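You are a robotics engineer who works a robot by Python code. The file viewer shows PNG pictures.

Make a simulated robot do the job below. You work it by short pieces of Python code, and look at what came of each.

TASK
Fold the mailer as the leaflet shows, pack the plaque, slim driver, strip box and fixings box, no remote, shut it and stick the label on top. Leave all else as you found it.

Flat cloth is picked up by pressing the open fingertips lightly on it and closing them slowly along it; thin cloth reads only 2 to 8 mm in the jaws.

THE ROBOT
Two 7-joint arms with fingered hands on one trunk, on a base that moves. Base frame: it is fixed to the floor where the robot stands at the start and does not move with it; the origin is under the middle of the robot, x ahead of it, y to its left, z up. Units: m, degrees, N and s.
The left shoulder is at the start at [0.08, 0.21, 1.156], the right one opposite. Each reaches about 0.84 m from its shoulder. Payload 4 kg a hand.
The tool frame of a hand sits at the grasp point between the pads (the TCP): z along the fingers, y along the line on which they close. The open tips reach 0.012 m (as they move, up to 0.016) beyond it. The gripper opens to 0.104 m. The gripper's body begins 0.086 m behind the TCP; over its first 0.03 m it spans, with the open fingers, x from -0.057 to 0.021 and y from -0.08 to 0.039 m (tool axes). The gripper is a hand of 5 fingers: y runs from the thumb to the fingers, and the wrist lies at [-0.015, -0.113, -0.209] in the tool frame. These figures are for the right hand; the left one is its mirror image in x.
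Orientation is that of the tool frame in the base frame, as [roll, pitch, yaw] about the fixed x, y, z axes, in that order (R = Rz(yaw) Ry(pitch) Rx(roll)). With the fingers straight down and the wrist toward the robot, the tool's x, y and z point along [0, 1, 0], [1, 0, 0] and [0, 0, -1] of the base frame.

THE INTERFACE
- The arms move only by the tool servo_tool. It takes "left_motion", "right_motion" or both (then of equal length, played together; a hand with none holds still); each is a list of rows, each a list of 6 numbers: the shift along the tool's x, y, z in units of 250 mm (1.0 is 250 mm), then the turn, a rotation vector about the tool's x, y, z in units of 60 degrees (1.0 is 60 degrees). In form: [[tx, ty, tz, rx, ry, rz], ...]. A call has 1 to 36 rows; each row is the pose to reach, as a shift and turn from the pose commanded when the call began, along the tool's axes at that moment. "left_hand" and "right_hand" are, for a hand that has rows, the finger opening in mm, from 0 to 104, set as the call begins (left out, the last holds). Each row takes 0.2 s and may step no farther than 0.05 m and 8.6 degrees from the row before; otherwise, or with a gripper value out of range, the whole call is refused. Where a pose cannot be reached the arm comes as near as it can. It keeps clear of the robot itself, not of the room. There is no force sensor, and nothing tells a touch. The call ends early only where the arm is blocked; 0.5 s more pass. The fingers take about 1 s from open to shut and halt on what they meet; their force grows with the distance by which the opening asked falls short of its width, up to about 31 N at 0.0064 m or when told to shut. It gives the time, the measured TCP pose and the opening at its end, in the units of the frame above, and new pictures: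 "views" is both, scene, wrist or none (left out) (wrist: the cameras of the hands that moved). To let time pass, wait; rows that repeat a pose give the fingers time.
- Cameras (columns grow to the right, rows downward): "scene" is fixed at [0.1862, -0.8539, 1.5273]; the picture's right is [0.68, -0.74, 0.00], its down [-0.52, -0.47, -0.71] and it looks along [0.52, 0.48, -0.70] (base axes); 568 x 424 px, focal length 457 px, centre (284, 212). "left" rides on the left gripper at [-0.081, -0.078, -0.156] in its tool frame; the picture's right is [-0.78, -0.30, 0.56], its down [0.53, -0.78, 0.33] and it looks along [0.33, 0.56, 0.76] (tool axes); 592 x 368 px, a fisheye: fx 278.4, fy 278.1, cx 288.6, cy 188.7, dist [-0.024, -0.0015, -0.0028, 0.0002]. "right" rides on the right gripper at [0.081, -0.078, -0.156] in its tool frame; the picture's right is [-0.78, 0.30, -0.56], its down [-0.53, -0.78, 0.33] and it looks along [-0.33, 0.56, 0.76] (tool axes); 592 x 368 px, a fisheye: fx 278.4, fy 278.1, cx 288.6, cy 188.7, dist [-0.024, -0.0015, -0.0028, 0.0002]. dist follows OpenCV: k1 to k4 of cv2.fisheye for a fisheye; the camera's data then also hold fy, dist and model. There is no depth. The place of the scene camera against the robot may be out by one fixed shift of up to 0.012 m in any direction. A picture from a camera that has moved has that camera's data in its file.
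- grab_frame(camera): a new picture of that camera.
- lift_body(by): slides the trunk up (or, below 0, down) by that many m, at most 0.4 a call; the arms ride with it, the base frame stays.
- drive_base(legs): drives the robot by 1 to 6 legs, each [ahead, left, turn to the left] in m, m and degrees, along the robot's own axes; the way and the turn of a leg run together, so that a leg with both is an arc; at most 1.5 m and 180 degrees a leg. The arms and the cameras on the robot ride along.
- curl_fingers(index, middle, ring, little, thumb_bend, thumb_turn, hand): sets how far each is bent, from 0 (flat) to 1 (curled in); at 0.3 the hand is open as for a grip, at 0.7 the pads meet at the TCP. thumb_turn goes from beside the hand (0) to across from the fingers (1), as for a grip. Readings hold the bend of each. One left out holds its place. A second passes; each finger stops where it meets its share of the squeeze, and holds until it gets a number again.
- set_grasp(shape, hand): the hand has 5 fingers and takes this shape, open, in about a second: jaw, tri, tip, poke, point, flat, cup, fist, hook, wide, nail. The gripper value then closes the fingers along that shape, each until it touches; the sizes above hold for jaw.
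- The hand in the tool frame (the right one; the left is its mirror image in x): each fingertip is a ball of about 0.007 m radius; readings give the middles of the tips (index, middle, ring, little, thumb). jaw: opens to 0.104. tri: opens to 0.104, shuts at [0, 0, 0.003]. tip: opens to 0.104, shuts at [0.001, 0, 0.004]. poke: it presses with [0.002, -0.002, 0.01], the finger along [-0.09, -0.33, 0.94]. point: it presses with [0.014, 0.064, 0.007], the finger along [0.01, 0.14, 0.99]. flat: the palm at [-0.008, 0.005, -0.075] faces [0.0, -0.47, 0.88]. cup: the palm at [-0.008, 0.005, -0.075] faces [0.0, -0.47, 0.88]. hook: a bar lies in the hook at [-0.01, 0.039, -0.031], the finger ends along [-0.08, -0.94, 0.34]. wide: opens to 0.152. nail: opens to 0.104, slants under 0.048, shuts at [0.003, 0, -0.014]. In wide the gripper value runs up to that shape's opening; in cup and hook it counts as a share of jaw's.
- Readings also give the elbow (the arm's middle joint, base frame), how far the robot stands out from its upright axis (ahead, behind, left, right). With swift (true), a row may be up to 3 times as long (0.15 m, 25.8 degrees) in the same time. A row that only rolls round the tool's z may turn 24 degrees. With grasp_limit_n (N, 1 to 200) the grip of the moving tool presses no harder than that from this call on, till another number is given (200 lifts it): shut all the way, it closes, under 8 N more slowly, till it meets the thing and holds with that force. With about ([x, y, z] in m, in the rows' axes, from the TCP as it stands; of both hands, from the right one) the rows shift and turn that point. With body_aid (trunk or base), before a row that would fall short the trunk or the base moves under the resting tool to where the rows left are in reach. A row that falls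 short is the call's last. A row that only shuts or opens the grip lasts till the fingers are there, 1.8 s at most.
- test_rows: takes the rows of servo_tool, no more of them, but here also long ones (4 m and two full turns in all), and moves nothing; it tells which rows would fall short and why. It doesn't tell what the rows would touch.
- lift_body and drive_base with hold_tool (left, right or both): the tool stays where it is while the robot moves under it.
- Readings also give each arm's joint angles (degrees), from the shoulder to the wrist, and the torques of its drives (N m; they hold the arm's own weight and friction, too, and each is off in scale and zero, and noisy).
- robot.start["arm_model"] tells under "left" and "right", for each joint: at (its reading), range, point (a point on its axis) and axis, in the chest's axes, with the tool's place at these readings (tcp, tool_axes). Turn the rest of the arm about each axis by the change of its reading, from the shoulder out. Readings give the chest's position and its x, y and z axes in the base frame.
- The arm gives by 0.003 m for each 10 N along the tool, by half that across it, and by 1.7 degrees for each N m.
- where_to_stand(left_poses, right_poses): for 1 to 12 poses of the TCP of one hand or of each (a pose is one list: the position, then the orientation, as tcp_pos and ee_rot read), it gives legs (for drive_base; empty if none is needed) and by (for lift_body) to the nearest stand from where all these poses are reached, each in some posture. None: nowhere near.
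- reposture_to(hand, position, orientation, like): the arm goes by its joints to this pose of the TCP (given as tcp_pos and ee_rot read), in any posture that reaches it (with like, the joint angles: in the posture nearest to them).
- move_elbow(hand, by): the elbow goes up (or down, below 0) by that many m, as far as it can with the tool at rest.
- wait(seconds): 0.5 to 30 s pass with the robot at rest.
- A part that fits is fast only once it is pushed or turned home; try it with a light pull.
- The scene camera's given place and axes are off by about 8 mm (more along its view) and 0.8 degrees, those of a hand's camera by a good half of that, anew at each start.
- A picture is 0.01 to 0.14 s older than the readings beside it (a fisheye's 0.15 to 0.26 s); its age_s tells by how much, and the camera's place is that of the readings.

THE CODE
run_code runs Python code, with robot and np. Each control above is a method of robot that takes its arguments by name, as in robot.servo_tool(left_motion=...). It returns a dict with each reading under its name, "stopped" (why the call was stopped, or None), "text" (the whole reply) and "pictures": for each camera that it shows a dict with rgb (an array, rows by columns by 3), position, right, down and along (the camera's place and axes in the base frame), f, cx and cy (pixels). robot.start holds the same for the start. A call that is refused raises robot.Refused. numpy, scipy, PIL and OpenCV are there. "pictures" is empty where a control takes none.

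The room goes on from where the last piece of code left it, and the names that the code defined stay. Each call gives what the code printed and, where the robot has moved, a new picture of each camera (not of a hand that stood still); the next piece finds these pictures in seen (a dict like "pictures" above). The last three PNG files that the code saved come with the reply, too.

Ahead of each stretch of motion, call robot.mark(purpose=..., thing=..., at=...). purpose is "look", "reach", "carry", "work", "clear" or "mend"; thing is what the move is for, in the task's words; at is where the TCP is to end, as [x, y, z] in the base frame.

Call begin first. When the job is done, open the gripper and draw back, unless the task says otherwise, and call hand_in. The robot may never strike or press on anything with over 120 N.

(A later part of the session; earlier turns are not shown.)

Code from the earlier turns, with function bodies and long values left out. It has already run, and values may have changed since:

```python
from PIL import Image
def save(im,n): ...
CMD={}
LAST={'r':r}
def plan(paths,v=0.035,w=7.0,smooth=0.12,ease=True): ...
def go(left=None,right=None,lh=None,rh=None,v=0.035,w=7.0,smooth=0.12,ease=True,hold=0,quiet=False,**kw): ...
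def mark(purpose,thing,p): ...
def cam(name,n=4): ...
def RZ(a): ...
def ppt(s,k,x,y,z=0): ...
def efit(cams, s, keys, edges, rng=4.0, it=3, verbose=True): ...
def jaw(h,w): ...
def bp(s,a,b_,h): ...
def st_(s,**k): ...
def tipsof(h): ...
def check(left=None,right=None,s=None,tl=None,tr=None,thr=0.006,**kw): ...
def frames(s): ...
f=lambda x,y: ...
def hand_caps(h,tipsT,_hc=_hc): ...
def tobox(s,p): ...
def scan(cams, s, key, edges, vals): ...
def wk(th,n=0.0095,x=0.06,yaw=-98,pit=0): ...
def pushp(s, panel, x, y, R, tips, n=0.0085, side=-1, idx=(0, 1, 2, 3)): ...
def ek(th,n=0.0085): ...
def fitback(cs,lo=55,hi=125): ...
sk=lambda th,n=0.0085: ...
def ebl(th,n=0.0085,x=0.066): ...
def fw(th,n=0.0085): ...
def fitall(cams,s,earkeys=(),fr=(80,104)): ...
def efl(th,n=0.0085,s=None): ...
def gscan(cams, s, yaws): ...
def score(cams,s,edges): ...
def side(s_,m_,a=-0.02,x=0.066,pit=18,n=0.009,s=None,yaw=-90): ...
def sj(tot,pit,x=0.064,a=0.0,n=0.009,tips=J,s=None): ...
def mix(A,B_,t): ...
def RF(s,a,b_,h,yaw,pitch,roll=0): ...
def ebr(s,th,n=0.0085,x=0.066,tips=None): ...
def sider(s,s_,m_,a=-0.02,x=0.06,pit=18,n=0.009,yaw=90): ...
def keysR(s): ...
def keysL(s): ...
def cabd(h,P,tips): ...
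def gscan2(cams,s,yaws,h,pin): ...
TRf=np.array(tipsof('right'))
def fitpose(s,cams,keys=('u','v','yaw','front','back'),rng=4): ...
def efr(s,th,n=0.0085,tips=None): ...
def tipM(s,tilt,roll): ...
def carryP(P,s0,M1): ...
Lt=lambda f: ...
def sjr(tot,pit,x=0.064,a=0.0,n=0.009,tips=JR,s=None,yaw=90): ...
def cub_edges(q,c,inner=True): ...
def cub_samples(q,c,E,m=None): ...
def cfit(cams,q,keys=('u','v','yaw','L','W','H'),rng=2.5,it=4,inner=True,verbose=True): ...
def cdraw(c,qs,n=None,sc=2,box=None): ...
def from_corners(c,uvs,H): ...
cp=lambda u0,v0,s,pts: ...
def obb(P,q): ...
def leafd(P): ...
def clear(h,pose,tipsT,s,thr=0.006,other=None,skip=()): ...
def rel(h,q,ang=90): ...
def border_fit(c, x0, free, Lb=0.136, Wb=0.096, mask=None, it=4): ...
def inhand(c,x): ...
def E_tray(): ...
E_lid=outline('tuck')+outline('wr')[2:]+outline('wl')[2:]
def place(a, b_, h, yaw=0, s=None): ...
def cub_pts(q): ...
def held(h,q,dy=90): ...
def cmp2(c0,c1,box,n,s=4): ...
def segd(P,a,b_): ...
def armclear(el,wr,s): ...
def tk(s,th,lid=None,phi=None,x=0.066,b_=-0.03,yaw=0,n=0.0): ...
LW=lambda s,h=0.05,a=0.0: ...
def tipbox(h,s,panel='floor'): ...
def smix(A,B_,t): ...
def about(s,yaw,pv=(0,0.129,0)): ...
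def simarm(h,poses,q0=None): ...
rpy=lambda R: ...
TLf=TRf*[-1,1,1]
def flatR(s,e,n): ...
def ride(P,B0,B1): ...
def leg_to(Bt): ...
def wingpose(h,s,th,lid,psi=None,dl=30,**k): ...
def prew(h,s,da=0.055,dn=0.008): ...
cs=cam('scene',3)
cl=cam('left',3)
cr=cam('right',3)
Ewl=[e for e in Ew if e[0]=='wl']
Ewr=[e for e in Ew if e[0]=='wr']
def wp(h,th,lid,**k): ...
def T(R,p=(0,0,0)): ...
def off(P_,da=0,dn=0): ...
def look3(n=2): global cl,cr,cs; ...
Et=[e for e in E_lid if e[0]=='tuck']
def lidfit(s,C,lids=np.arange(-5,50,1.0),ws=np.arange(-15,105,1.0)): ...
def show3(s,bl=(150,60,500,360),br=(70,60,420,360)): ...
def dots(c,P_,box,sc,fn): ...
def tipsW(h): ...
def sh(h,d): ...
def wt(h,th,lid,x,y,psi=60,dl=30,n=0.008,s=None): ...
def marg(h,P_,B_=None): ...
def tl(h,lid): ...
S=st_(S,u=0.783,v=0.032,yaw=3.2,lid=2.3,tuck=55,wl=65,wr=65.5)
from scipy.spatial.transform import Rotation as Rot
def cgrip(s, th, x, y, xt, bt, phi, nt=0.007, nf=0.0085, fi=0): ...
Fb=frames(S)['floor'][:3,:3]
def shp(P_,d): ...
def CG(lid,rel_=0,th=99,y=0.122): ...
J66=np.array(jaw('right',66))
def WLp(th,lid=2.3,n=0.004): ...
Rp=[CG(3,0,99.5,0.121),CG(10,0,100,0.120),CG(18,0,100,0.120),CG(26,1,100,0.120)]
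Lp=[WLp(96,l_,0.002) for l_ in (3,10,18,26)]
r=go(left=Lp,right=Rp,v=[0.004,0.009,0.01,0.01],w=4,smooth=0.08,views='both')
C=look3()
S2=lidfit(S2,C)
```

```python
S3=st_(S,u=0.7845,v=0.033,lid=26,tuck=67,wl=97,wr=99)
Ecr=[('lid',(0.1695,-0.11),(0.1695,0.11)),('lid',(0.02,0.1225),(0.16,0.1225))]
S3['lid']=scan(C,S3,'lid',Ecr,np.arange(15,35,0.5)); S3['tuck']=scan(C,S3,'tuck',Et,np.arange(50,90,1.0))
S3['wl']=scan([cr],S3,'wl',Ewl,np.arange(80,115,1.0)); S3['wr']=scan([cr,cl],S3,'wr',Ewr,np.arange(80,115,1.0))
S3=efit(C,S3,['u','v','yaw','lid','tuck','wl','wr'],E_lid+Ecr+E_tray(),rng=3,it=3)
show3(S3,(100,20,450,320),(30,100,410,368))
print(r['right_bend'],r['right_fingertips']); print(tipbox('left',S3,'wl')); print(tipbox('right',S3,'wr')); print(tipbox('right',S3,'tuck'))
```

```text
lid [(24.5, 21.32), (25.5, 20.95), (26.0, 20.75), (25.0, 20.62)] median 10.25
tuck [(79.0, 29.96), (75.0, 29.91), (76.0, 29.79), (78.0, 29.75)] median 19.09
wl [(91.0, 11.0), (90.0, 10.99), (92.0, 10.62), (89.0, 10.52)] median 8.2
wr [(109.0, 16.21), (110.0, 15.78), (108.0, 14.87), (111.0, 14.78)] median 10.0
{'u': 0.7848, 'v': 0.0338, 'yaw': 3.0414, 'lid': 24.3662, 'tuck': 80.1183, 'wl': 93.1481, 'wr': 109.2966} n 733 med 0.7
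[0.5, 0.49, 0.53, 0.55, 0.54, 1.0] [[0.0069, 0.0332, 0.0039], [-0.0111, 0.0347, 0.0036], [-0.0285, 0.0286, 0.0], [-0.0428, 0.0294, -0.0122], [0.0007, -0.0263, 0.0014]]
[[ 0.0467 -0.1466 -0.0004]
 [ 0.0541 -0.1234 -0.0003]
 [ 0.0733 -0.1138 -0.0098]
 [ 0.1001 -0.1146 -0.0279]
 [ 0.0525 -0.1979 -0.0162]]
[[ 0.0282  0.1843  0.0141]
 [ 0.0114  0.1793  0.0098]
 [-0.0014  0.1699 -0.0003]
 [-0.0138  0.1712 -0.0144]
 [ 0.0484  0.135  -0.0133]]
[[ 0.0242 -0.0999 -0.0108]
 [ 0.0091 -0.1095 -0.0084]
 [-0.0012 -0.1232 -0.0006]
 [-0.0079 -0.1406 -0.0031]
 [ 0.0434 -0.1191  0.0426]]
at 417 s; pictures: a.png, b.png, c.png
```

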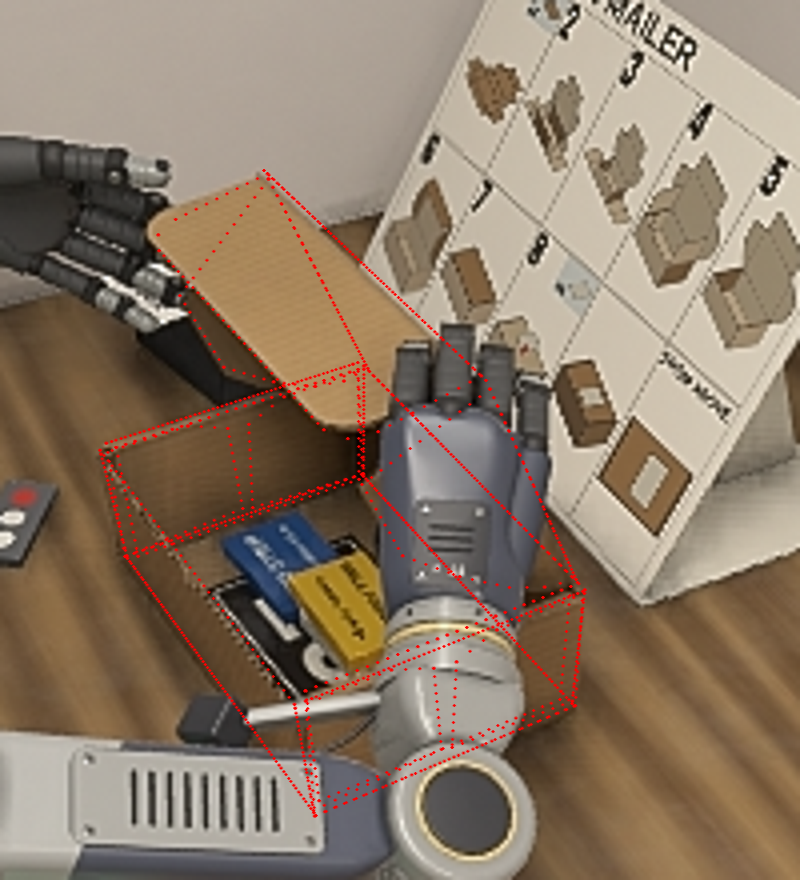

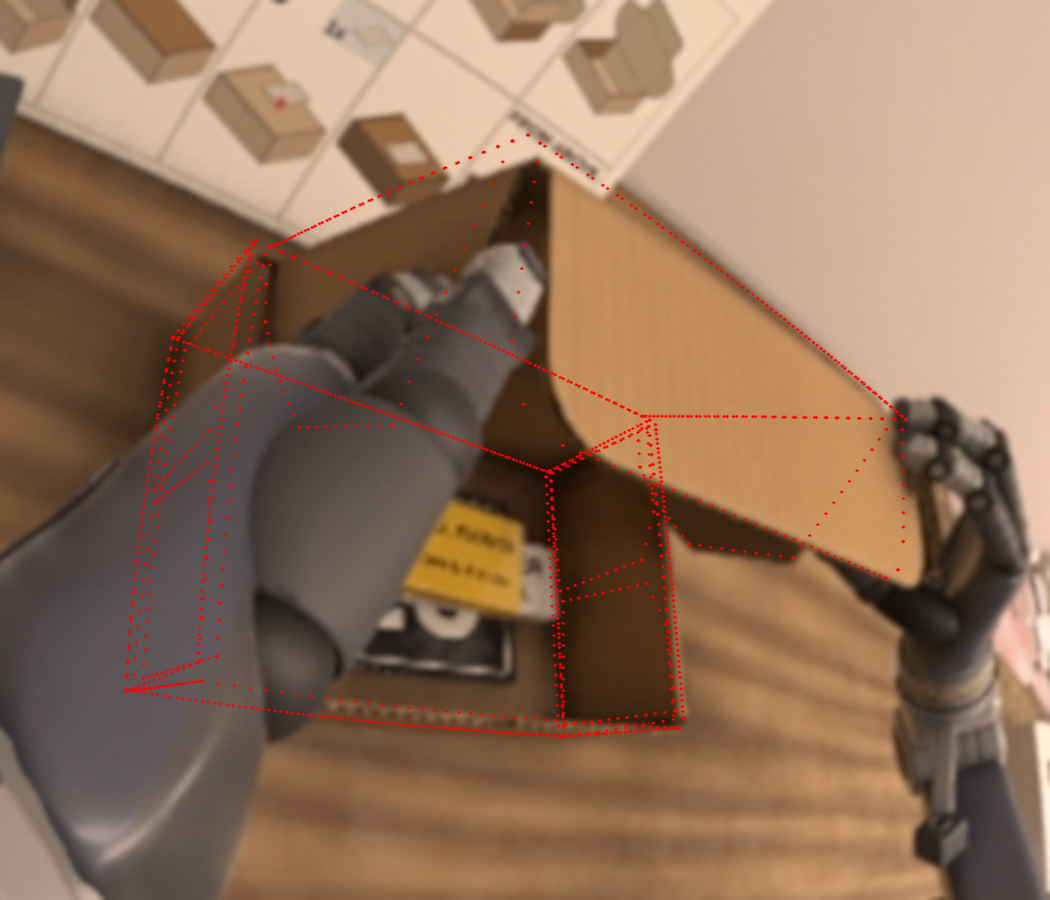

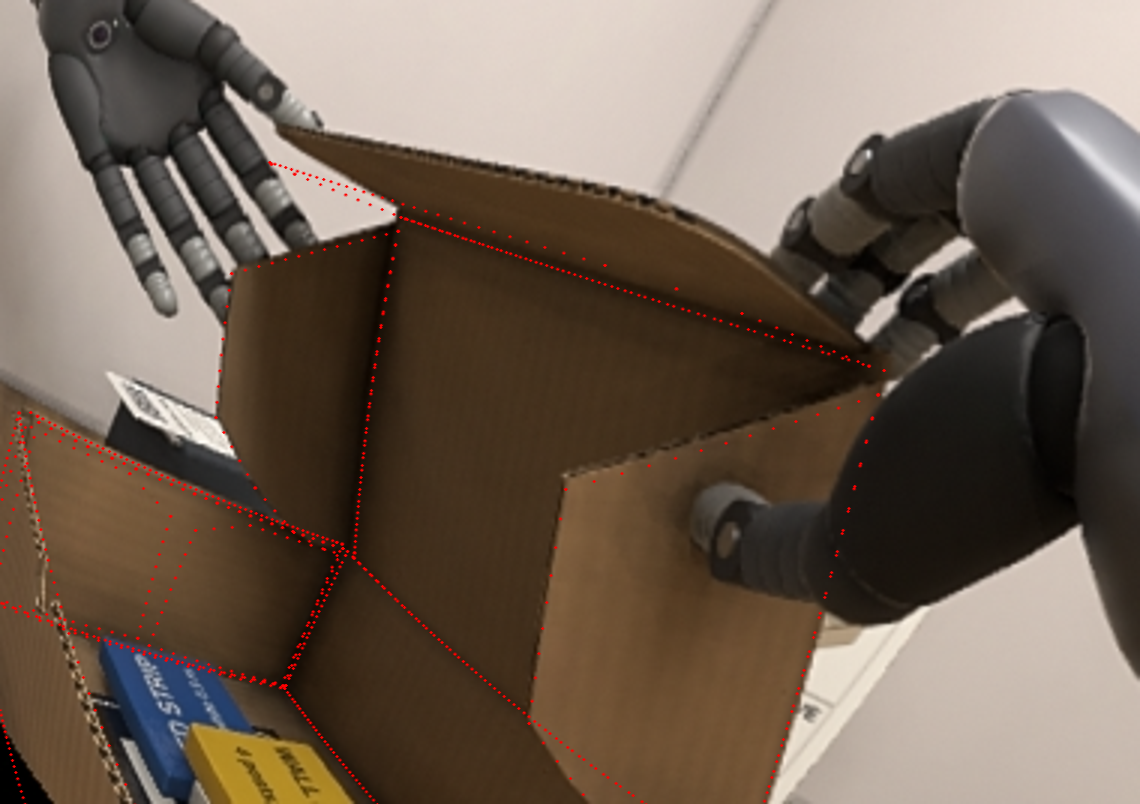

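```python
def br(c,box,sc,fn,g=0.6):
    u0,v0,u1,v1=box; im=(255*(c['rgb'][v0:v1,u0:u1]/255.)**g).astype(np.uint8)
    save(np.array(Image.fromarray(im).resize(((u1-u0)*sc,(v1-v0)*sc),Image.BICUBIC)),fn)
cl=cam('left',6); cr=cam('right',6)
br(cl,(150,65,290,175),7,'a.png'); br(cr,(70,230,190,330),8,'b.png'); br(cl,(290,140,410,270),7,'c.png')
for c_,n_ in ((cl,'left'),(cr,'right'),(cs,'scene')):
    print(n_); efit([c_],st_(S3,lid=25.5,tuck=71,wl=96,wr=106),['lid','tuck','wl','wr'],E_lid+Ecr,rng=5,it=4)
```

```text
left
{'lid': 24.3934, 'tuck': 79.2494, 'wl': 99.0808, 'wr': 102.0899} n 151 med 0.51
right
{'lid': 24.3106, 'tuck': 68.8839, 'wl': 93.0674, 'wr': 109.6611} n 162 med 0.31
scene
{'lid': 25.3232, 'tuck': 73.0282, 'wl': 92.6893, 'wr': 108.9047} n 159 med 0.28
at 417 s; pictures: a.png, b.png, c.png
```

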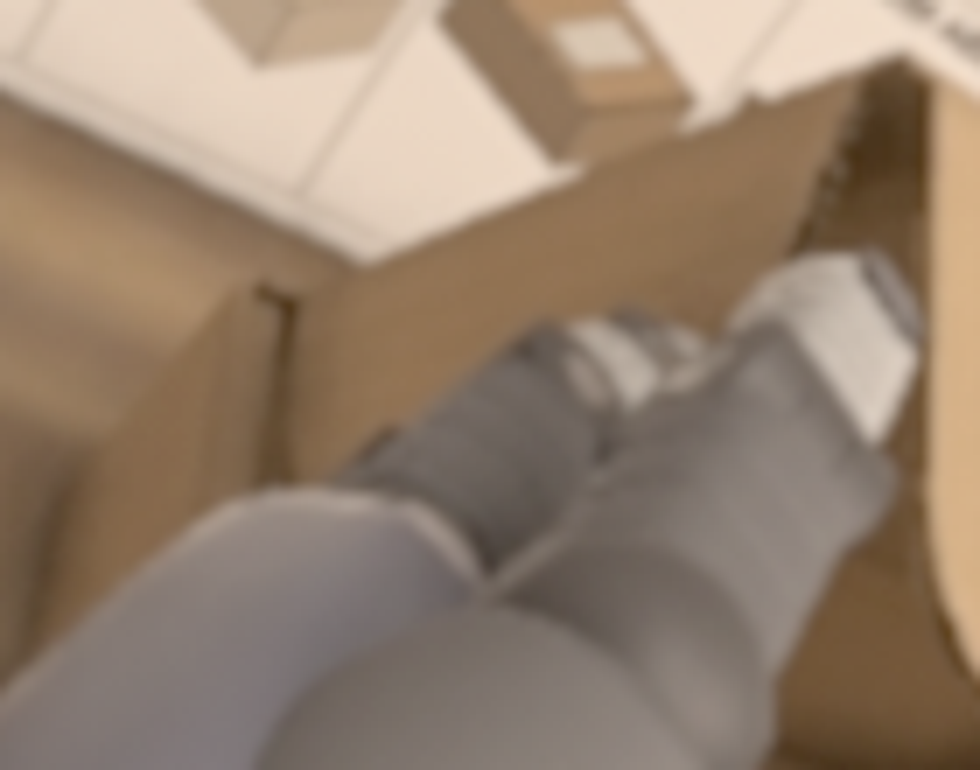

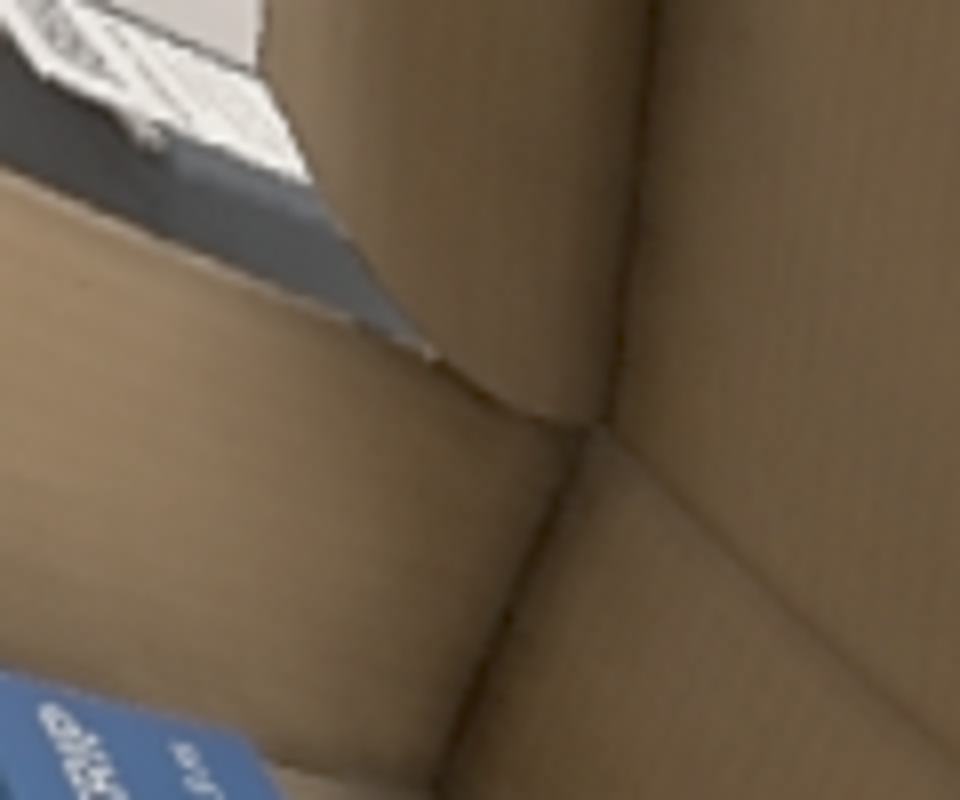

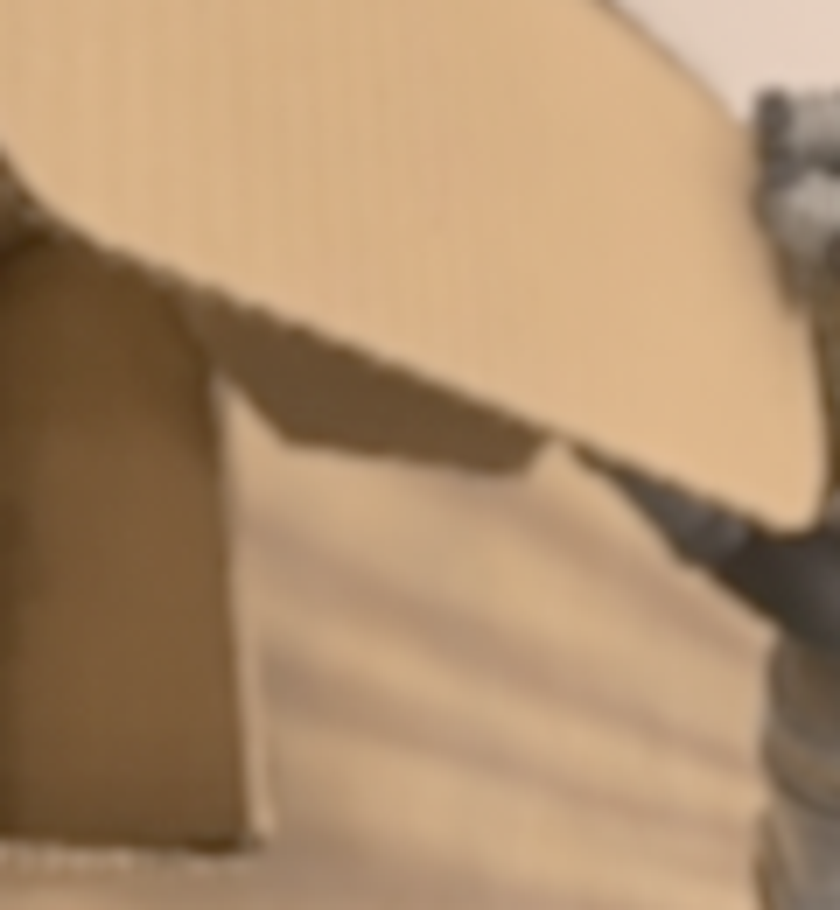

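```python
S=st_(S,u=0.784,v=0.033,yaw=3.1,lid=25,tuck=71,wl=94,wr=108)
def rotlid(P_,d,s=None):
    F_=frames(s or S)['lid']; Q=Rot.from_rotvec(-F_[:3,1]*np.radians(d)).as_matrix(); return (F_[:3,3]+Q@(P_[0]-F_[:3,3]),Q@P_[1])
Jr=np.array(tipsof('right'))
for d in (10,17,23,27):
    P_=rotlid(CMD['right'],d); print(d,clear('right',P_,Jr,frames(st_(S,lid=25+d)),0.02),marg('right',P_),np.round(tobox(S,P_[0]+P_[1]@np.array([-0.015,-0.113,-0.209])),3))
Rp=[rotlid(CMD['right'],d) for d in (8,16,23)]
Lp=[WLp(96,l_,0.000) for l_ in (33,41,48)]
print([(np.round(o[0],2).tolist(),np.round(o[1],2).tolist(),np.round(o[3]).tolist()) for o in simarm('right',Rp)])
print([(np.round(o[0],2).tolist(),np.round(o[1],2).tolist(),np.round(o[3]).tolist()) for o in simarm('left',Lp)])
check(Lp,Rp,None,v=0.01,w=4)
```

```text
10 {'t0-lid': 14, 't1-lid': -1, 't2-lid': -5, 't3-lid': 11, 'f0-tuck': 17, 't0-tuck': -6, 't1-tuck': -6, 't2-tuck': -1, 't3-tuck': 16, 't1-wr': 11, 't2-wr': -3, 't3-wr': 12, 'tt-wr': 0} 38 [-0.126 -0.317  0.136]
17 {'t0-lid': 14, 't1-lid': -1, 't2-lid': -5, 't3-lid': 11, 'f0-tuck': 17, 't0-tuck': -6, 't1-tuck': -6, 't2-tuck': -1, 't3-tuck': 16, 't1-wr': 11, 't2-wr': -3, 't3-wr': 12, 'tt-wr': 0} 29 [-0.13  -0.317  0.109]
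23 {'t0-lid': 14, 't1-lid': -1, 't2-lid': -5, 't3-lid': 11, 'f0-tuck': 17, 't0-tuck': -6, 't1-tuck': -6, 't2-tuck': -1, 't3-tuck': 16, 't1-wr': 11, 't2-wr': -3, 't3-wr': 12, 'tt-wr': 0} 20 [-0.131 -0.317  0.086]
27 {'t0-lid': 14, 't1-lid': -1, 't2-lid': -5, 't3-lid': 11, 'f0-tuck': 17, 't0-tuck': -6, 't1-tuck': -6, 't2-tuck': -1, 't3-tuck': 16, 't1-wr': 11, 't2-wr': -3, 't3-wr': 12, 'tt-wr': 0} 13 [-0.13  -0.317  0.07 ]
[([0.41, -0.21, 1.02], [0.68, -0.29, 0.92], [10.0, 20.0, 11.0, 48.0, 112.0, -89.0, -119.0]), ([0.41, -0.21, 1.03], [0.67, -0.29, 0.89], [11.0, 21.0, 11.0, 39.0, 113.0, -97.0, -132.0]), ([0.43, -0.22, 1.03], [0.67, -0.29, 0.87], [13.0, 25.0, 11.0, 29.0, 112.0, -104.0, -143.0])]
[([0.27, 0.24, 1.01], [0.56, 0.33, 1.05], [-66.0, -7.0, 80.0, 95.0, 75.0, -72.0, 20.0]), ([0.25, 0.27, 1.02], [0.55, 0.33, 1.03], [-59.0, -12.0, 69.0, 93.0, 81.0, -66.0, 16.0]), ([0.24, 0.28, 1.02], [0.54, 0.33, 1.01], [-56.0, -15.0, 64.0, 91.0, 85.0, -63.0, 12.0])]
left 8 {}
right 8 {}
8 rows: every row is in reach
left fingertips at the last pose, as now bent (base frame): [[0.754, -0.103, 0.946], [0.755, -0.105, 0.921], [0.744, -0.093, 0.904], [0.723, -0.07, 0.893], [0.731, -0.079, 0.988]]
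right fingertips at the last pose, as now bent (base frame): [[0.676, -0.308, 0.982], [0.686, -0.32, 0.989], [0.694, -0.335, 0.989], [0.694, -0.355, 0.993], [0.685, -0.33, 0.923]]
at 417 s; pictures: scene
```

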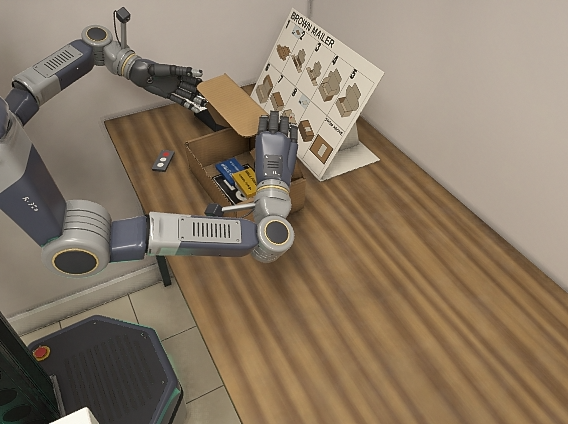

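```python
Rp=[rotlid(CMD['right'],d) for d in (6,12,18)]
Lp=[WLp(96,l_,0.000) for l_ in (31,37,43)]
mark('work','lid of the mailer, wings into the box',Rp[-1][0])
r=go(left=Lp,right=Rp,v=0.009,w=4,smooth=0.08,views='both')
C=look3(3); S3=st_(S,lid=43)
S3['lid']=scan([cs,cr],S3,'lid',Ecr,np.arange(33,52,0.5)); S3['tuck']=scan([cs,cr],S3,'tuck',Et,np.arange(50,95,1.0))
S3['wl']=scan([cr],S3,'wl',Ewl,np.arange(80,115,1.0)); S3['wr']=scan([cr],S3,'wr',Ewr,np.arange(80,125,1.0))
show3(S3,(100,20,450,320),(10,100,390,368))
print(r['right_bend'],r['right_fingertips']); print(tipbox('left',S3,'wl')); print(tipbox('right',S3,'wr')); print(tipbox('right',S3,'tuck'))
```

```text
t 418.7 stopped: None
  left tcp [0.6548 0.1226 0.9724] err mm [ 0.4 -0.3  1.7] rot [0.2 0.2 0.4] w 0.0964 elb [0.24 0.27 1.02] q [-56.2, -12.2, 66.3, 92.9, 81.2, -66.1, 15.4] tq [-0.94, 1.3, -0.18, 4.28, 1.3, -0.02, -0.24]
  right tcp [ 0.7539 -0.0831  0.9668] err mm [-2.3 -1.   2.7] rot [ 0.3 -0.6 -0. ] w 0.0531 elb [ 0.42 -0.21  1.03] q [11.3, 21.6, 11.7, 37.5, 112.8, -99.5, -134.8] tq [0.53, 7.57, -0.24, 3.39, -0.01, 0.73, -0.04]
lid [(43.5, 15.14), (44.0, 14.67), (43.0, 14.55), (40.5, 14.17)] median 9.77
tuck [(68.0, 27.09), (69.0, 26.73), (67.0, 24.05), (70.0, 23.53)] median 16.87
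wl [(100.0, 9.32), (101.0, 9.18), (102.0, 8.87), (103.0, 8.41)] median 7.28
wr [(103.0, 4.57), (111.0, 3.53), (102.0, 3.53), (112.0, 3.4)] median 1.36
[0.49, 0.47, 0.52, 0.56, 0.51, 1.0] [[0.0066, 0.0352, 0.0045], [-0.01, 0.0361, 0.0052], [-0.0277, 0.0313, -0.0003], [-0.0432, 0.0275, -0.0121], [-0.0006, -0.0334, 0.0031]]
[[ 0.032  -0.1448 -0.0023]
 [ 0.0463 -0.1231 -0.0035]
 [ 0.0672 -0.1203 -0.016 ]
 [ 0.0903 -0.1293 -0.0368]
 [ 0.0215 -0.1943 -0.0173]]
[[ 0.0207  0.1852  0.0193]
 [ 0.0059  0.1795  0.0143]
 [-0.0061  0.1717  0.0016]
 [-0.0157  0.1685 -0.0155]
 [ 0.0483  0.1284 -0.0083]]
[[ 0.0206 -0.099  -0.0087]
 [ 0.0061 -0.1072 -0.0083]
 [-0.005  -0.1223 -0.0044]
 [-0.0113 -0.1411 -0.0035]
 [ 0.03   -0.1197  0.0564]]
at 419 s; pictures: scene, right, left, a.png, b.png, c.png
```

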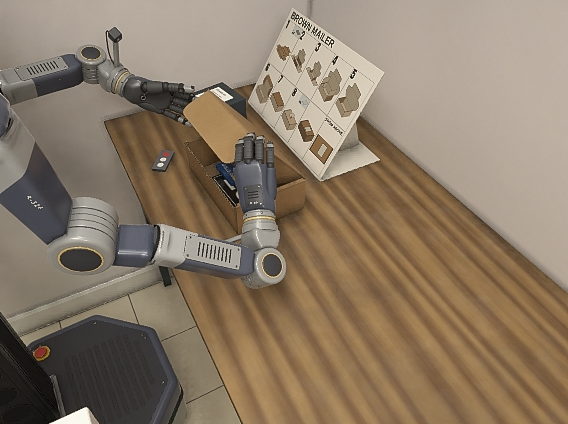

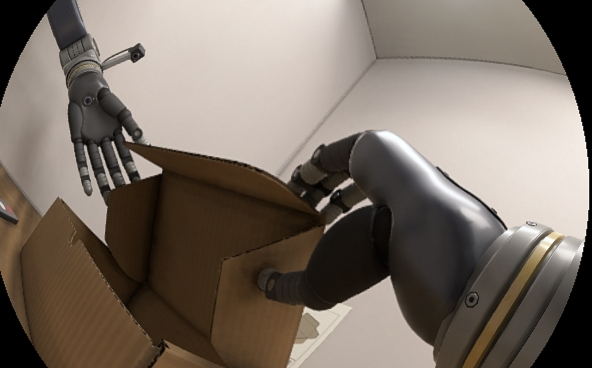

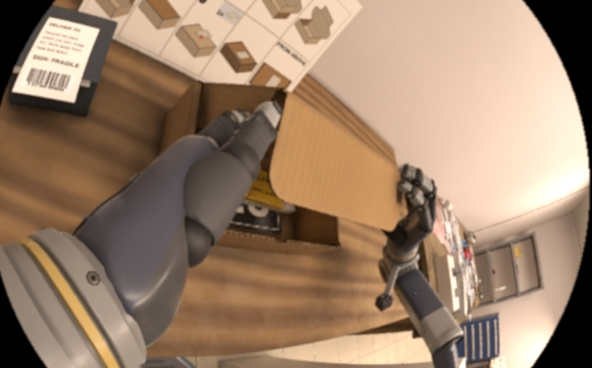

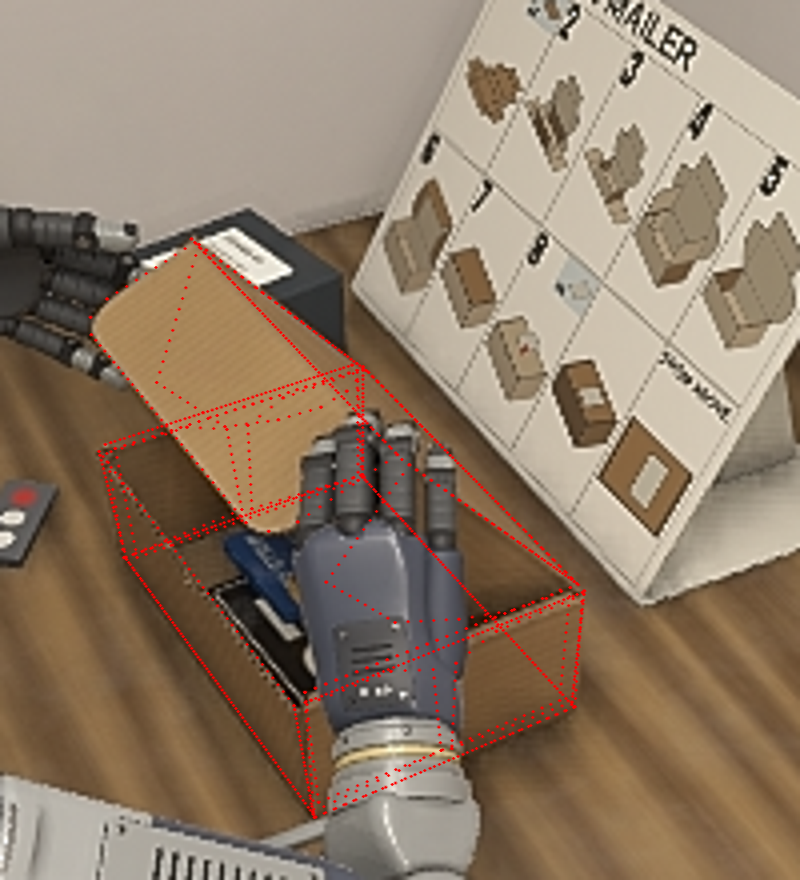

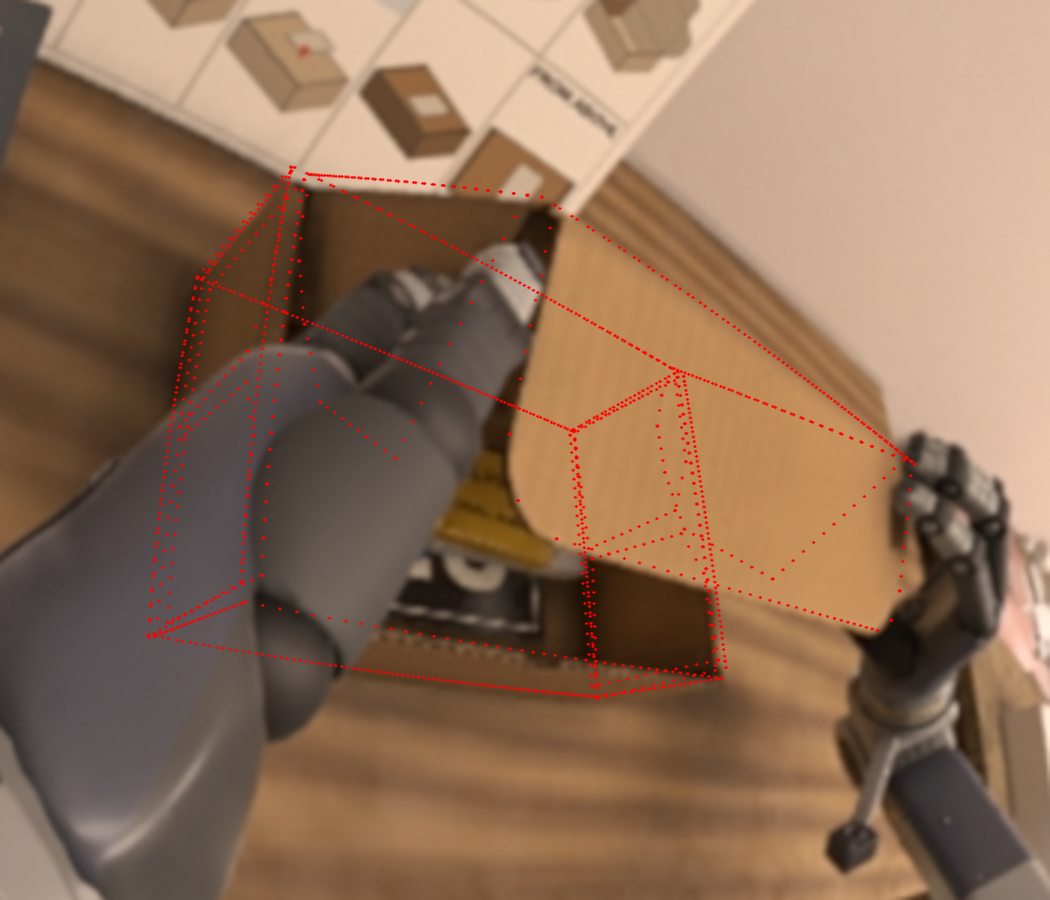

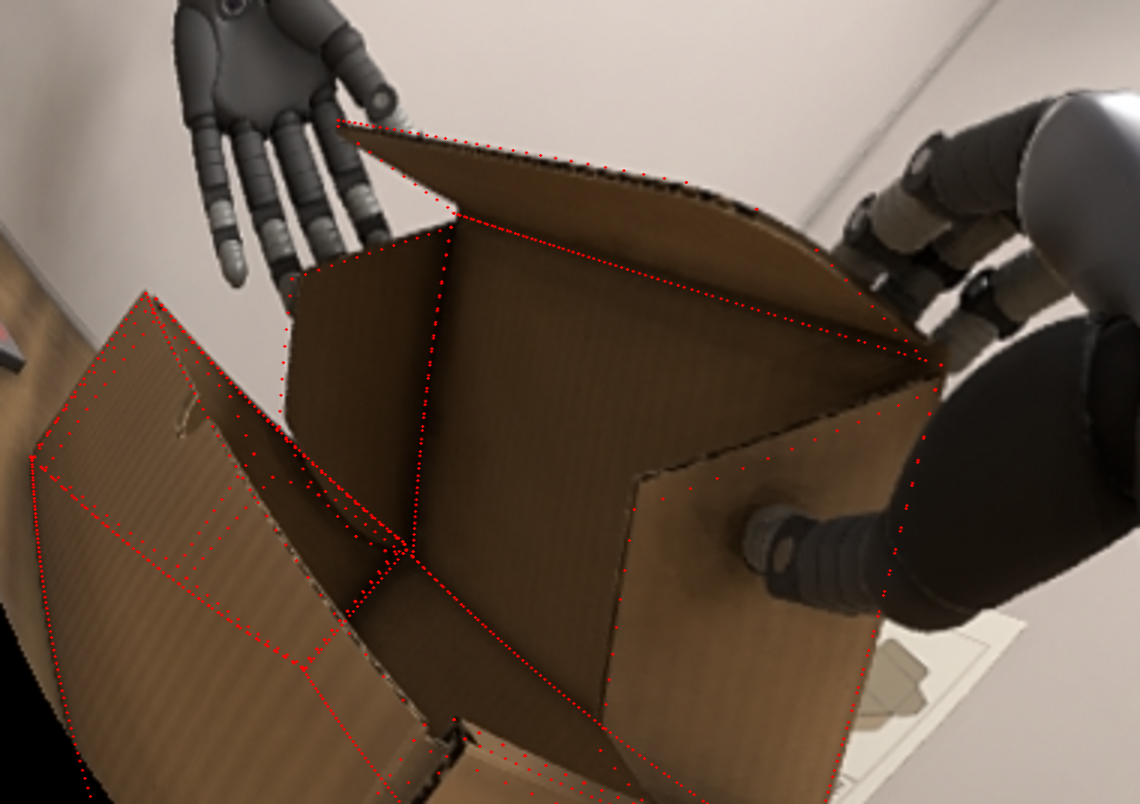

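```python
S=st_(S,lid=43,tuck=68,wl=91,wr=103)
def Rflat(s,yaw,pitch,nrm):
    y_,p_=np.radians([yaw,pitch]); return flatR(s,[np.cos(p_)*np.cos(y_),np.cos(p_)*np.sin(y_),-np.sin(p_)],nrm)
def LP(lid,x=0.065,b_=0.03,yaw=-60,pitch=52,n=0.0085,nl=None,s=None):
    s=s or S; s2=st_(s,lid=lid); nl=lid if nl is None else nl; a_=np.radians(nl+2.5)
    return pushp(s2,'lid',x,b_,Rflat(s,yaw,pitch,[-np.cos(a_),0,-np.sin(a_)]),TLf,n)
Jr=np.array(tipsof('right'))
for yaw,pitch in ((-50,52),(-60,50),(-60,58),(-70,48),(-70,55),(-45,62)):
    o=[]
    for lid in (43,64,87):
        P_=LP(lid,yaw=yaw,pitch=pitch); s2=st_(S,lid=lid,wr=91,tuck=68 if lid==43 else 95); F_=frames(s2)['lid']; tp=(P_[0]+TLf@P_[1].T-F_[:3,3])@F_[:3,:3]
        print(yaw,pitch,lid,marg('left',P_),np.round(P_[0]+P_[1]@np.array([0.015,-0.113,-0.209]),2),np.round(tp[:,2]*1000),{k:v for k,v in clear('left',P_,TLf,frames(s2),0.008,other=('right',CMD['right'],Jr) if lid==43 else None).items() if k[:2] not in('t0','t1','t2')})
```

```text
-50 52 43 31 [0.78 0.19 1.17] [-11.  -9. -12. -17. -19.] {'f1-lid': 8, 't3-lid': 8}
-50 52 64 32 [0.75 0.18 1.17] [-14.  -8. -15. -28. -35.] {}
-50 52 87 33 [0.73 0.16 1.15] [-16.  -9. -17. -37. -48.] {}
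-60 50 43 26 [0.8  0.21 1.17] [-11.  -8. -13. -19. -21.] {}
-60 50 64 27 [0.77 0.2  1.16] [-14.  -9. -15. -29. -35.] {}
-60 50 87 29 [0.74 0.18 1.14] [-15.  -8. -17. -37. -46.] {}
-60 58 43 31 [0.82 0.18 1.19] [-12.  -9. -13. -22. -27.] {}
-60 58 64 32 [0.79 0.17 1.18] [-15.  -8. -16. -32. -41.] {}
-60 58 87 34 [0.76 0.15 1.16] [-16.  -8. -18. -40. -51.] {}
-70 48 43 25 [0.82 0.23 1.16] [-11.  -8. -13. -22. -23.] {}
-70 48 64 26 [0.79 0.21 1.15] [-14.  -8. -15. -30. -36.] {}
-70 48 87 27 [0.76 0.2  1.14] [-15.  -8. -17. -37. -45.] {}
-70 55 43 28 [0.83 0.2  1.18] [-12.  -8. -14. -24. -28.] {}
-70 55 64 29 [0.81 0.19 1.17] [-15.  -8. -16. -33. -41.] {}
-70 55 87 30 [0.77 0.17 1.15] [-16.  -8. -18. -40. -50.] {}
-45 62 43 35 [0.8  0.15 1.2 ] [-12.  -8. -13. -21. -26.] {}
-45 62 64 38 [0.78 0.14 1.18] [-15.  -9. -15. -32. -42.] {}
-45 62 87 41 [0.76 0.12 1.16] [-17.  -8. -18. -41. -54.] {}
at 419 s; pictures: none, as the robot has not moved
```

```python
def LPP(lid,x=0.065,b_=0.03,n=0.006,**k): return LP(lid,x,b_,-55,55,n,**k)
P2=LPP(43,0.10,0.125,0.028); P2=(P2[0],mix(CMD['left'],P2,0.7)[1]); P2=pushp(S,'lid',0.10,0.13,P2[1],TLf,0.022)
Lp=[shp(CMD['left'],[0.004,0.016,0.012]),P2,LPP(43,0.072,0.055,0.02),LPP(43)]
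check(Lp,None,S,v=[0.02,0.03,0.03,0.008],w=8,thr=0.008)
print([(np.round(o[0],2).tolist(),np.round(o[1],2).tolist(),np.round(o[3]).tolist()) for o in simarm('left',Lp)])
def RT(lid,t,xt=0.053,b_=-0.005,yaw=30,pitch=30,n=0.007,s=None):
    s=s or S; s2=st_(s,lid=lid,tuck=t); return pushp(s2,'tuck',xt,b_,Rflat(s,yaw,pitch,[0,0,-1]),TRf,n)
for yaw,pitch in ((20,25),(35,25),(20,40),(35,40),(10,35)):
    for lid,t in ((44,52),(47,80),(52,103),(66,103)):
        P_=RT(lid,t,yaw=yaw,pitch=pitch); s2=st_(S,lid=lid,wr=91,tuck=t); F_=frames(s2)['tuck']; tp=(P_[0]+TRf@P_[1].T-F_[:3,3])@F_[:3,:3]
        print(yaw,pitch,lid,t,marg('right',P_),np.round(P_[0]+P_[1]@np.array([-0.015,-0.113,-0.209]),2),np.round(tp[:,2]*1000),{k:v for k,v in clear('right',P_,TRf,frames(s2),0.012,other=('left',LPP(lid),TLf)).items() if not(k[:2] in('t0','t1','t2') and 'tuck' in k)})
```

```text
left 16 {'t0-wl': (-8, 2), 't1-wl': (-8, 3), 't2-wl': (-8, 5), 't0-lid': (-6, 3), 'f0-lid': (2, 3), 't1-lid': (-8, 4), 'f0-tuck': (7, 4), 'f0-wl': (2, 3), 'f1-wl': (-3, 4), 'f1-lid': (-2, 4), 't2-lid': (-7, 5), 'f2-wl': (7, 5), 'f2-lid': (7, 6)}
16 rows: every row is in reach
left fingertips at the last pose, as now bent (base frame): [[0.798, -0.225, 0.938], [0.813, -0.214, 0.92], [0.825, -0.193, 0.921], [0.833, -0.164, 0.935], [0.775, -0.221, 0.985]]
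[([0.26, 0.25, 1.02], [0.55, 0.34, 1.04], [-59.0, -9.0, 75.0, 93.0, 79.0, -73.0, 16.0]), ([0.35, 0.49, 1.19], [0.65, 0.45, 1.18], [-107.0, -66.0, 91.0, 80.0, 99.0, -66.0, 19.0]), ([0.35, 0.49, 1.19], [0.65, 0.45, 1.18], [-107.0, -66.0, 92.0, 79.0, 86.0, -77.0, 19.0]), ([0.35, 0.49, 1.19], [0.65, 0.44, 1.18], [-107.0, -66.0, 90.0, 81.0, 84.0, -74.0, 23.0])]
20 25 44 52 26 [ 0.5  -0.07  1.18] [-14.  -7. -11. -22. -36.] {}
20 25 47 80 30 [ 0.5  -0.06  1.14] [-21.  -7. -11. -27. -65.] {}
20 25 52 103 35 [ 0.51 -0.06  1.11] [-25.  -7.  -9. -27. -77.] {}
20 25 66 103 40 [ 0.49 -0.06  1.07] [-25.  -7.  -8. -25. -77.] {}
35 25 44 52 26 [ 0.53 -0.12  1.18] [-14.  -7. -11. -22. -36.] {}
35 25 47 80 30 [ 0.53 -0.11  1.14] [-24.  -7.  -7. -20. -68.] {'t3-tuck': 10}
35 25 52 103 36 [ 0.53 -0.1   1.11] [-32. -10.  -7. -18. -86.] {'t3-tuck': 8}
35 25 66 103 41 [ 0.52 -0.1   1.07] [-34. -12.  -7. -16. -88.] {'t3-tuck': 6}
20 40 44 52 31 [ 0.55 -0.05  1.23] [-16.  -7. -13. -30. -47.] {}
20 40 47 80 31 [ 0.55 -0.04  1.2 ] [-22.  -7. -11. -31. -71.] {}
20 40 52 103 28 [ 0.55 -0.04  1.16] [-25.  -7.  -9. -27. -76.] {}
20 40 66 103 34 [ 0.54 -0.04  1.12] [-24.  -7.  -7. -22. -73.] {}
35 40 44 52 32 [ 0.57 -0.08  1.23] [-16.  -7. -13. -29. -48.] {}
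35 40 47 80 34 [ 0.57 -0.08  1.19] [-25.  -7.  -8. -24. -75.] {}
35 40 52 103 38 [ 0.57 -0.07  1.16] [-32. -10.  -7. -18. -86.] {'t3-tuck': 8}
35 40 66 103 42 [ 0.56 -0.07  1.12] [-34. -12.  -7. -15. -85.] {'t1-front': 12, 't3-tuck': 5}
10 35 44 52 31 [ 0.52 -0.02  1.21] [-15.  -7. -13. -28. -43.] {}
10 35 47 80 29 [ 0.52 -0.02  1.18] [-20.  -7. -13. -35. -65.] {}
10 35 52 103 33 [ 0.53 -0.02  1.15] [-22.  -7. -12. -35. -71.] {}
10 35 66 103 42 [ 0.52 -0.02  1.11] [-21.  -7. -11. -32. -68.] {}
at 419 s; pictures: scene
```

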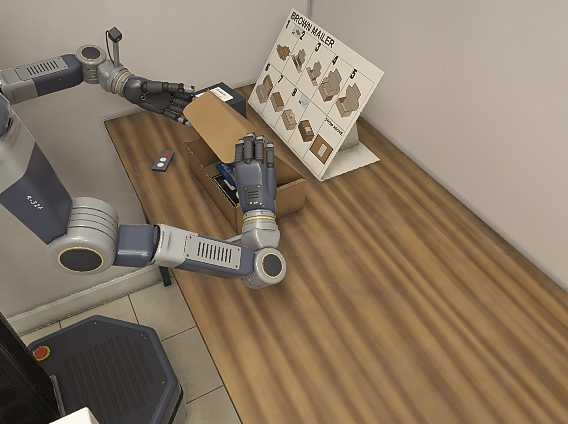

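```python
Pe=LPP(43)
def Lt(tip,f): R=mix(CMD['left'],Pe,f)[1]; return (bp(S,*tip)-R@TLf[1],R)
print(np.round(tobox(S,Pe[0]+Pe[1]@TLf[1]),3),np.round(tobox(S,CMD['left'][0]+CMD['left'][1]@TLf[1]),3))
Lp=[Lt((-0.022,0.143,0.148),0.1),Lt((0.022,0.152,0.182),0.5),Lt((0.05,0.10,0.172),0.88),Lt((0.057,0.04,0.15),1.0),Pe]
vL=[0.015,0.03,0.03,0.025,0.007]
check(Lp,None,S,v=vL,w=8,thr=0.010)
pl=plan({'left':Lp},vL,8,0.12,True)['left']
print([(np.round(o[0],2).tolist(),np.round(o[1],2).tolist(),np.round(o[3]).tolist()) for o in simarm('left',pl)[::4]])
```

```text
[0.056 0.03  0.137] [-0.026  0.117  0.148]
left 16 {'t0-wl': (-7, 0), 't1-wl': (-8, 0), 't2-wl': (2, 0), 't1-lid': (-3, 15), 't0-lid': (-1, 15), 't2-lid': (1, 15), 'f1-lid': (8, 15)}
16 rows: every row is in reach
left fingertips at the last pose, as now bent (base frame): [[0.798, -0.225, 0.938], [0.813, -0.214, 0.92], [0.825, -0.193, 0.921], [0.833, -0.164, 0.935], [0.775, -0.221, 0.985]]
[([0.26, 0.26, 1.02], [0.55, 0.33, 1.03], [-59.0, -10.0, 72.0, 92.0, 79.0, -71.0, 14.0]), ([0.33, 0.41, 1.08], [0.63, 0.38, 1.11], [-107.0, -39.0, 101.0, 84.0, 91.0, -70.0, 16.0]), ([0.35, 0.49, 1.19], [0.65, 0.46, 1.18], [-107.0, -66.0, 91.0, 78.0, 99.0, -70.0, 13.0]), ([0.35, 0.49, 1.19], [0.65, 0.44, 1.18], [-107.0, -66.0, 92.0, 80.0, 85.0, -76.0, 21.0])]
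at 419 s; pictures: scene
```

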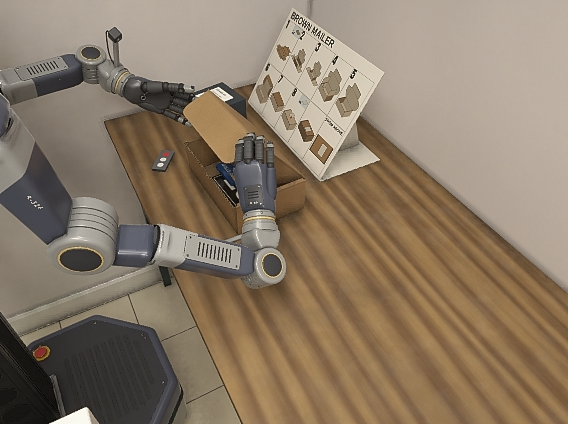

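```python
def simshow(h,path,v,w=8,step=3):
    pl=plan({h:path},v,w,0.12,True)[h]; 
    dense=[]; prev=CMD[h]
    for P_ in pl:
        dense+=[mix(prev,P_,f) for f in (0.34,0.67,1.0)]; prev=P_
    o=simarm(h,dense)[2::3]
    for x in o[::step]+o[-1:]: print('   ',np.round(x[0],2).tolist(),np.round(x[1],2).tolist(),np.round(x[3]).astype(int).tolist())
for name,Lp in (('A',[Lt((-0.018,0.14,0.158),0.0),Lt((0.035,0.145,0.195),0.03),Lt((0.062,0.11,0.185),0.45),Lt((0.06,0.05,0.155),0.95),Pe]),
                ('B',[Lt((-0.018,0.138,0.158),0.0),Lt((0.03,0.14,0.195),0.0),Lt((0.07,0.10,0.195),0.2),Lt((0.063,0.05,0.16),0.9),Pe])):
    print(name); simshow('left',Lp,vL); check(Lp,None,S,v=vL,w=8,thr=0.010)
```

```text
A
    [0.25, 0.26, 1.02] [0.55, 0.33, 1.03] [-57, -11, 70, 92, 80, -69, 15]
    [0.3, 0.33, 1.03] [0.6, 0.36, 1.07] [-101, -22, 106, 88, 87, -65, 23]
    [0.35, 0.46, 1.14] [0.64, 0.42, 1.12] [-107, -56, 90, 79, 109, -54, 18]
    [0.35, 0.49, 1.18] [0.65, 0.45, 1.16] [-107, -65, 90, 77, 102, -63, 17]
    [0.35, 0.49, 1.19] [0.65, 0.45, 1.18] [-107, -66, 92, 79, 88, -74, 20]
    [0.35, 0.49, 1.19] [0.65, 0.44, 1.18] [-107, -66, 90, 81, 84, -74, 22]
    [0.35, 0.49, 1.19] [0.65, 0.44, 1.18] [-107, -66, 90, 81, 84, -74, 23]
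left 17 {'t0-wl': (-6, 0), 't1-wl': (-7, 0), 't2-wl': (2, 0), 't1-lid': (-3, 16), 't0-lid': (-1, 16), 't2-lid': (1, 16), 'f1-lid': (8, 16)}
17 rows: every row is in reach
left fingertips at the last pose, as now bent (base frame): [[0.798, -0.225, 0.938], [0.813, -0.214, 0.92], [0.825, -0.193, 0.921], [0.833, -0.164, 0.935], [0.775, -0.221, 0.985]]
B
    [0.25, 0.26, 1.02] [0.55, 0.33, 1.03] [-57, -11, 70, 92, 80, -69, 15]
    [0.37, 0.15, 1.03] [0.59, 0.35, 1.07] [-36, 20, 74, 89, 52, -96, 12]
    [0.46, 0.15, 1.06] [0.69, 0.33, 1.12] [-21, 35, 54, 77, 31, -103, 2]
    [0.49, 0.16, 1.08] [0.75, 0.29, 1.16] [-15, 43, 40, 68, 18, -107, -8]
    [0.51, 0.17, 1.1] [0.79, 0.23, 1.19] [-15, 48, 27, 60, 7, -108, -16]
    [0.51, 0.16, 1.1] [0.8, 0.19, 1.18] [-17, 48, 23, 57, 5, -106, -18]
    [0.51, 0.16, 1.1] [0.8, 0.19, 1.18] [-17, 48, 23, 57, 4, -106, -18]
left 17 {'t0-wl': (-6, 0), 't1-wl': (-8, 0), 't2-wl': (1, 0), 't0-lid': (-1, 16), 't1-lid': (-3, 16), 't2-lid': (1, 16), 'f1-lid': (8, 16)}
17 rows: every row is in reach
left fingertips at the last pose, as now bent (base frame): [[0.798, -0.225, 0.938], [0.813, -0.214, 0.92], [0.825, -0.193, 0.921], [0.833, -0.164, 0.935], [0.775, -0.221, 0.985]]
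at 419 s; pictures: scene
```

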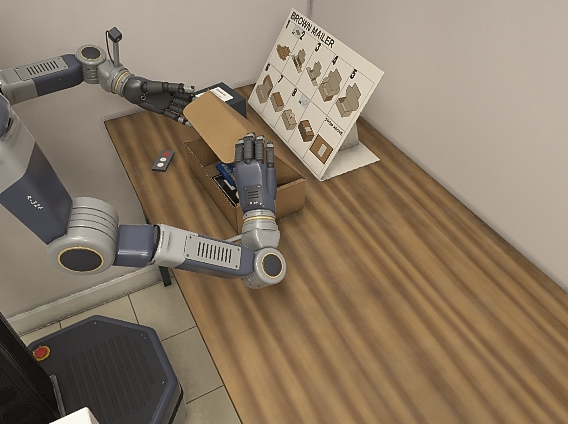

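```python
def LPP(lid,x=0.065,b_=0.03,n=0.006,**k): return LP(lid,x,b_,-48,58,n,**k)
Pe=LPP(43)
def Lt2(tip,f,dz):
    R=mix((CMD['left'][0],RZ(dz)@CMD['left'][1]),Pe,f)[1]; return (bp(S,*tip)-R@TLf[1],R)
Lp=[Lt2((-0.018,0.139,0.157),0.0,5),Lt2((0.028,0.143,0.19),0.03,10),Lt2((0.064,0.105,0.188),0.4,10),Lt2((0.061,0.05,0.157),0.92,10),Pe]
simshow('left',Lp,vL); check(Lp,None,S,v=vL,w=8,thr=0.010)
q0=np.array(LAST['r']['left_joint angles'])
pl=plan({'left':Lp},vL,8,0.12,True)['left']
for dq in ([0,-5,0],[ -10,-3,10],[-20,-3,20]):
    o=simarm('left',pl,q0+np.r_[dq,0,0,0,0]); print(dq,max(x[0][1] for x in o).round(3),np.round(o[-1][3]))
for lid in (64,87): print(clear('left',LPP(lid),TLf,frames(st_(S,lid=lid,tuck=95)),0.008))
```

```text
[0.25, 0.27, 1.02] [0.54, 0.33, 1.03] [-55, -13, 65, 93, 82, -65, 16]
    [0.34, 0.16, 1.02] [0.58, 0.32, 1.08] [-47, 14, 77, 95, 53, -84, 18]
    [0.43, 0.15, 1.05] [0.67, 0.32, 1.13] [-26, 31, 56, 85, 29, -100, 5]
    [0.47, 0.15, 1.07] [0.73, 0.28, 1.17] [-20, 40, 41, 75, 15, -106, -4]
    [0.5, 0.15, 1.09] [0.78, 0.21, 1.2] [-18, 47, 28, 64, 3, -108, -12]
    [0.5, 0.15, 1.1] [0.79, 0.17, 1.19] [-20, 48, 24, 59, 0, -106, -13]
    [0.5, 0.15, 1.1] [0.79, 0.17, 1.19] [-20, 48, 24, 59, 0, -106, -13]
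left 17 {'t0-wl': (-4, 0), 't1-wl': (-6, 0), 't2-wl': (3, 0), 't1-lid': (-3, 16), 't0-lid': (-1, 16), 't2-lid': (1, 16), 'f1-lid': (8, 16), 't3-lid': (10, 16)}
17 rows: every row is in reach
left fingertips at the last pose, as now bent (base frame): [[0.799, -0.227, 0.937], [0.813, -0.214, 0.92], [0.824, -0.192, 0.922], [0.83, -0.164, 0.938], [0.774, -0.228, 0.984]]
[0, -5, 0] 0.271 [ -20.   48.   24.   59.   -0. -106.  -13.]
[-10, -3, 10] 0.49 [-107.  -66.   90.   84.   80.  -76.   32.]
[-20, -3, 20] 0.273 [ -20.   48.   24.   59.   -0. -106.  -13.]
{'t0-lid': 3, 't1-lid': -4, 't2-lid': 3}
{'t0-lid': 5, 't1-lid': -3, 't2-lid': 5}
at 419 s; pictures: scene
```

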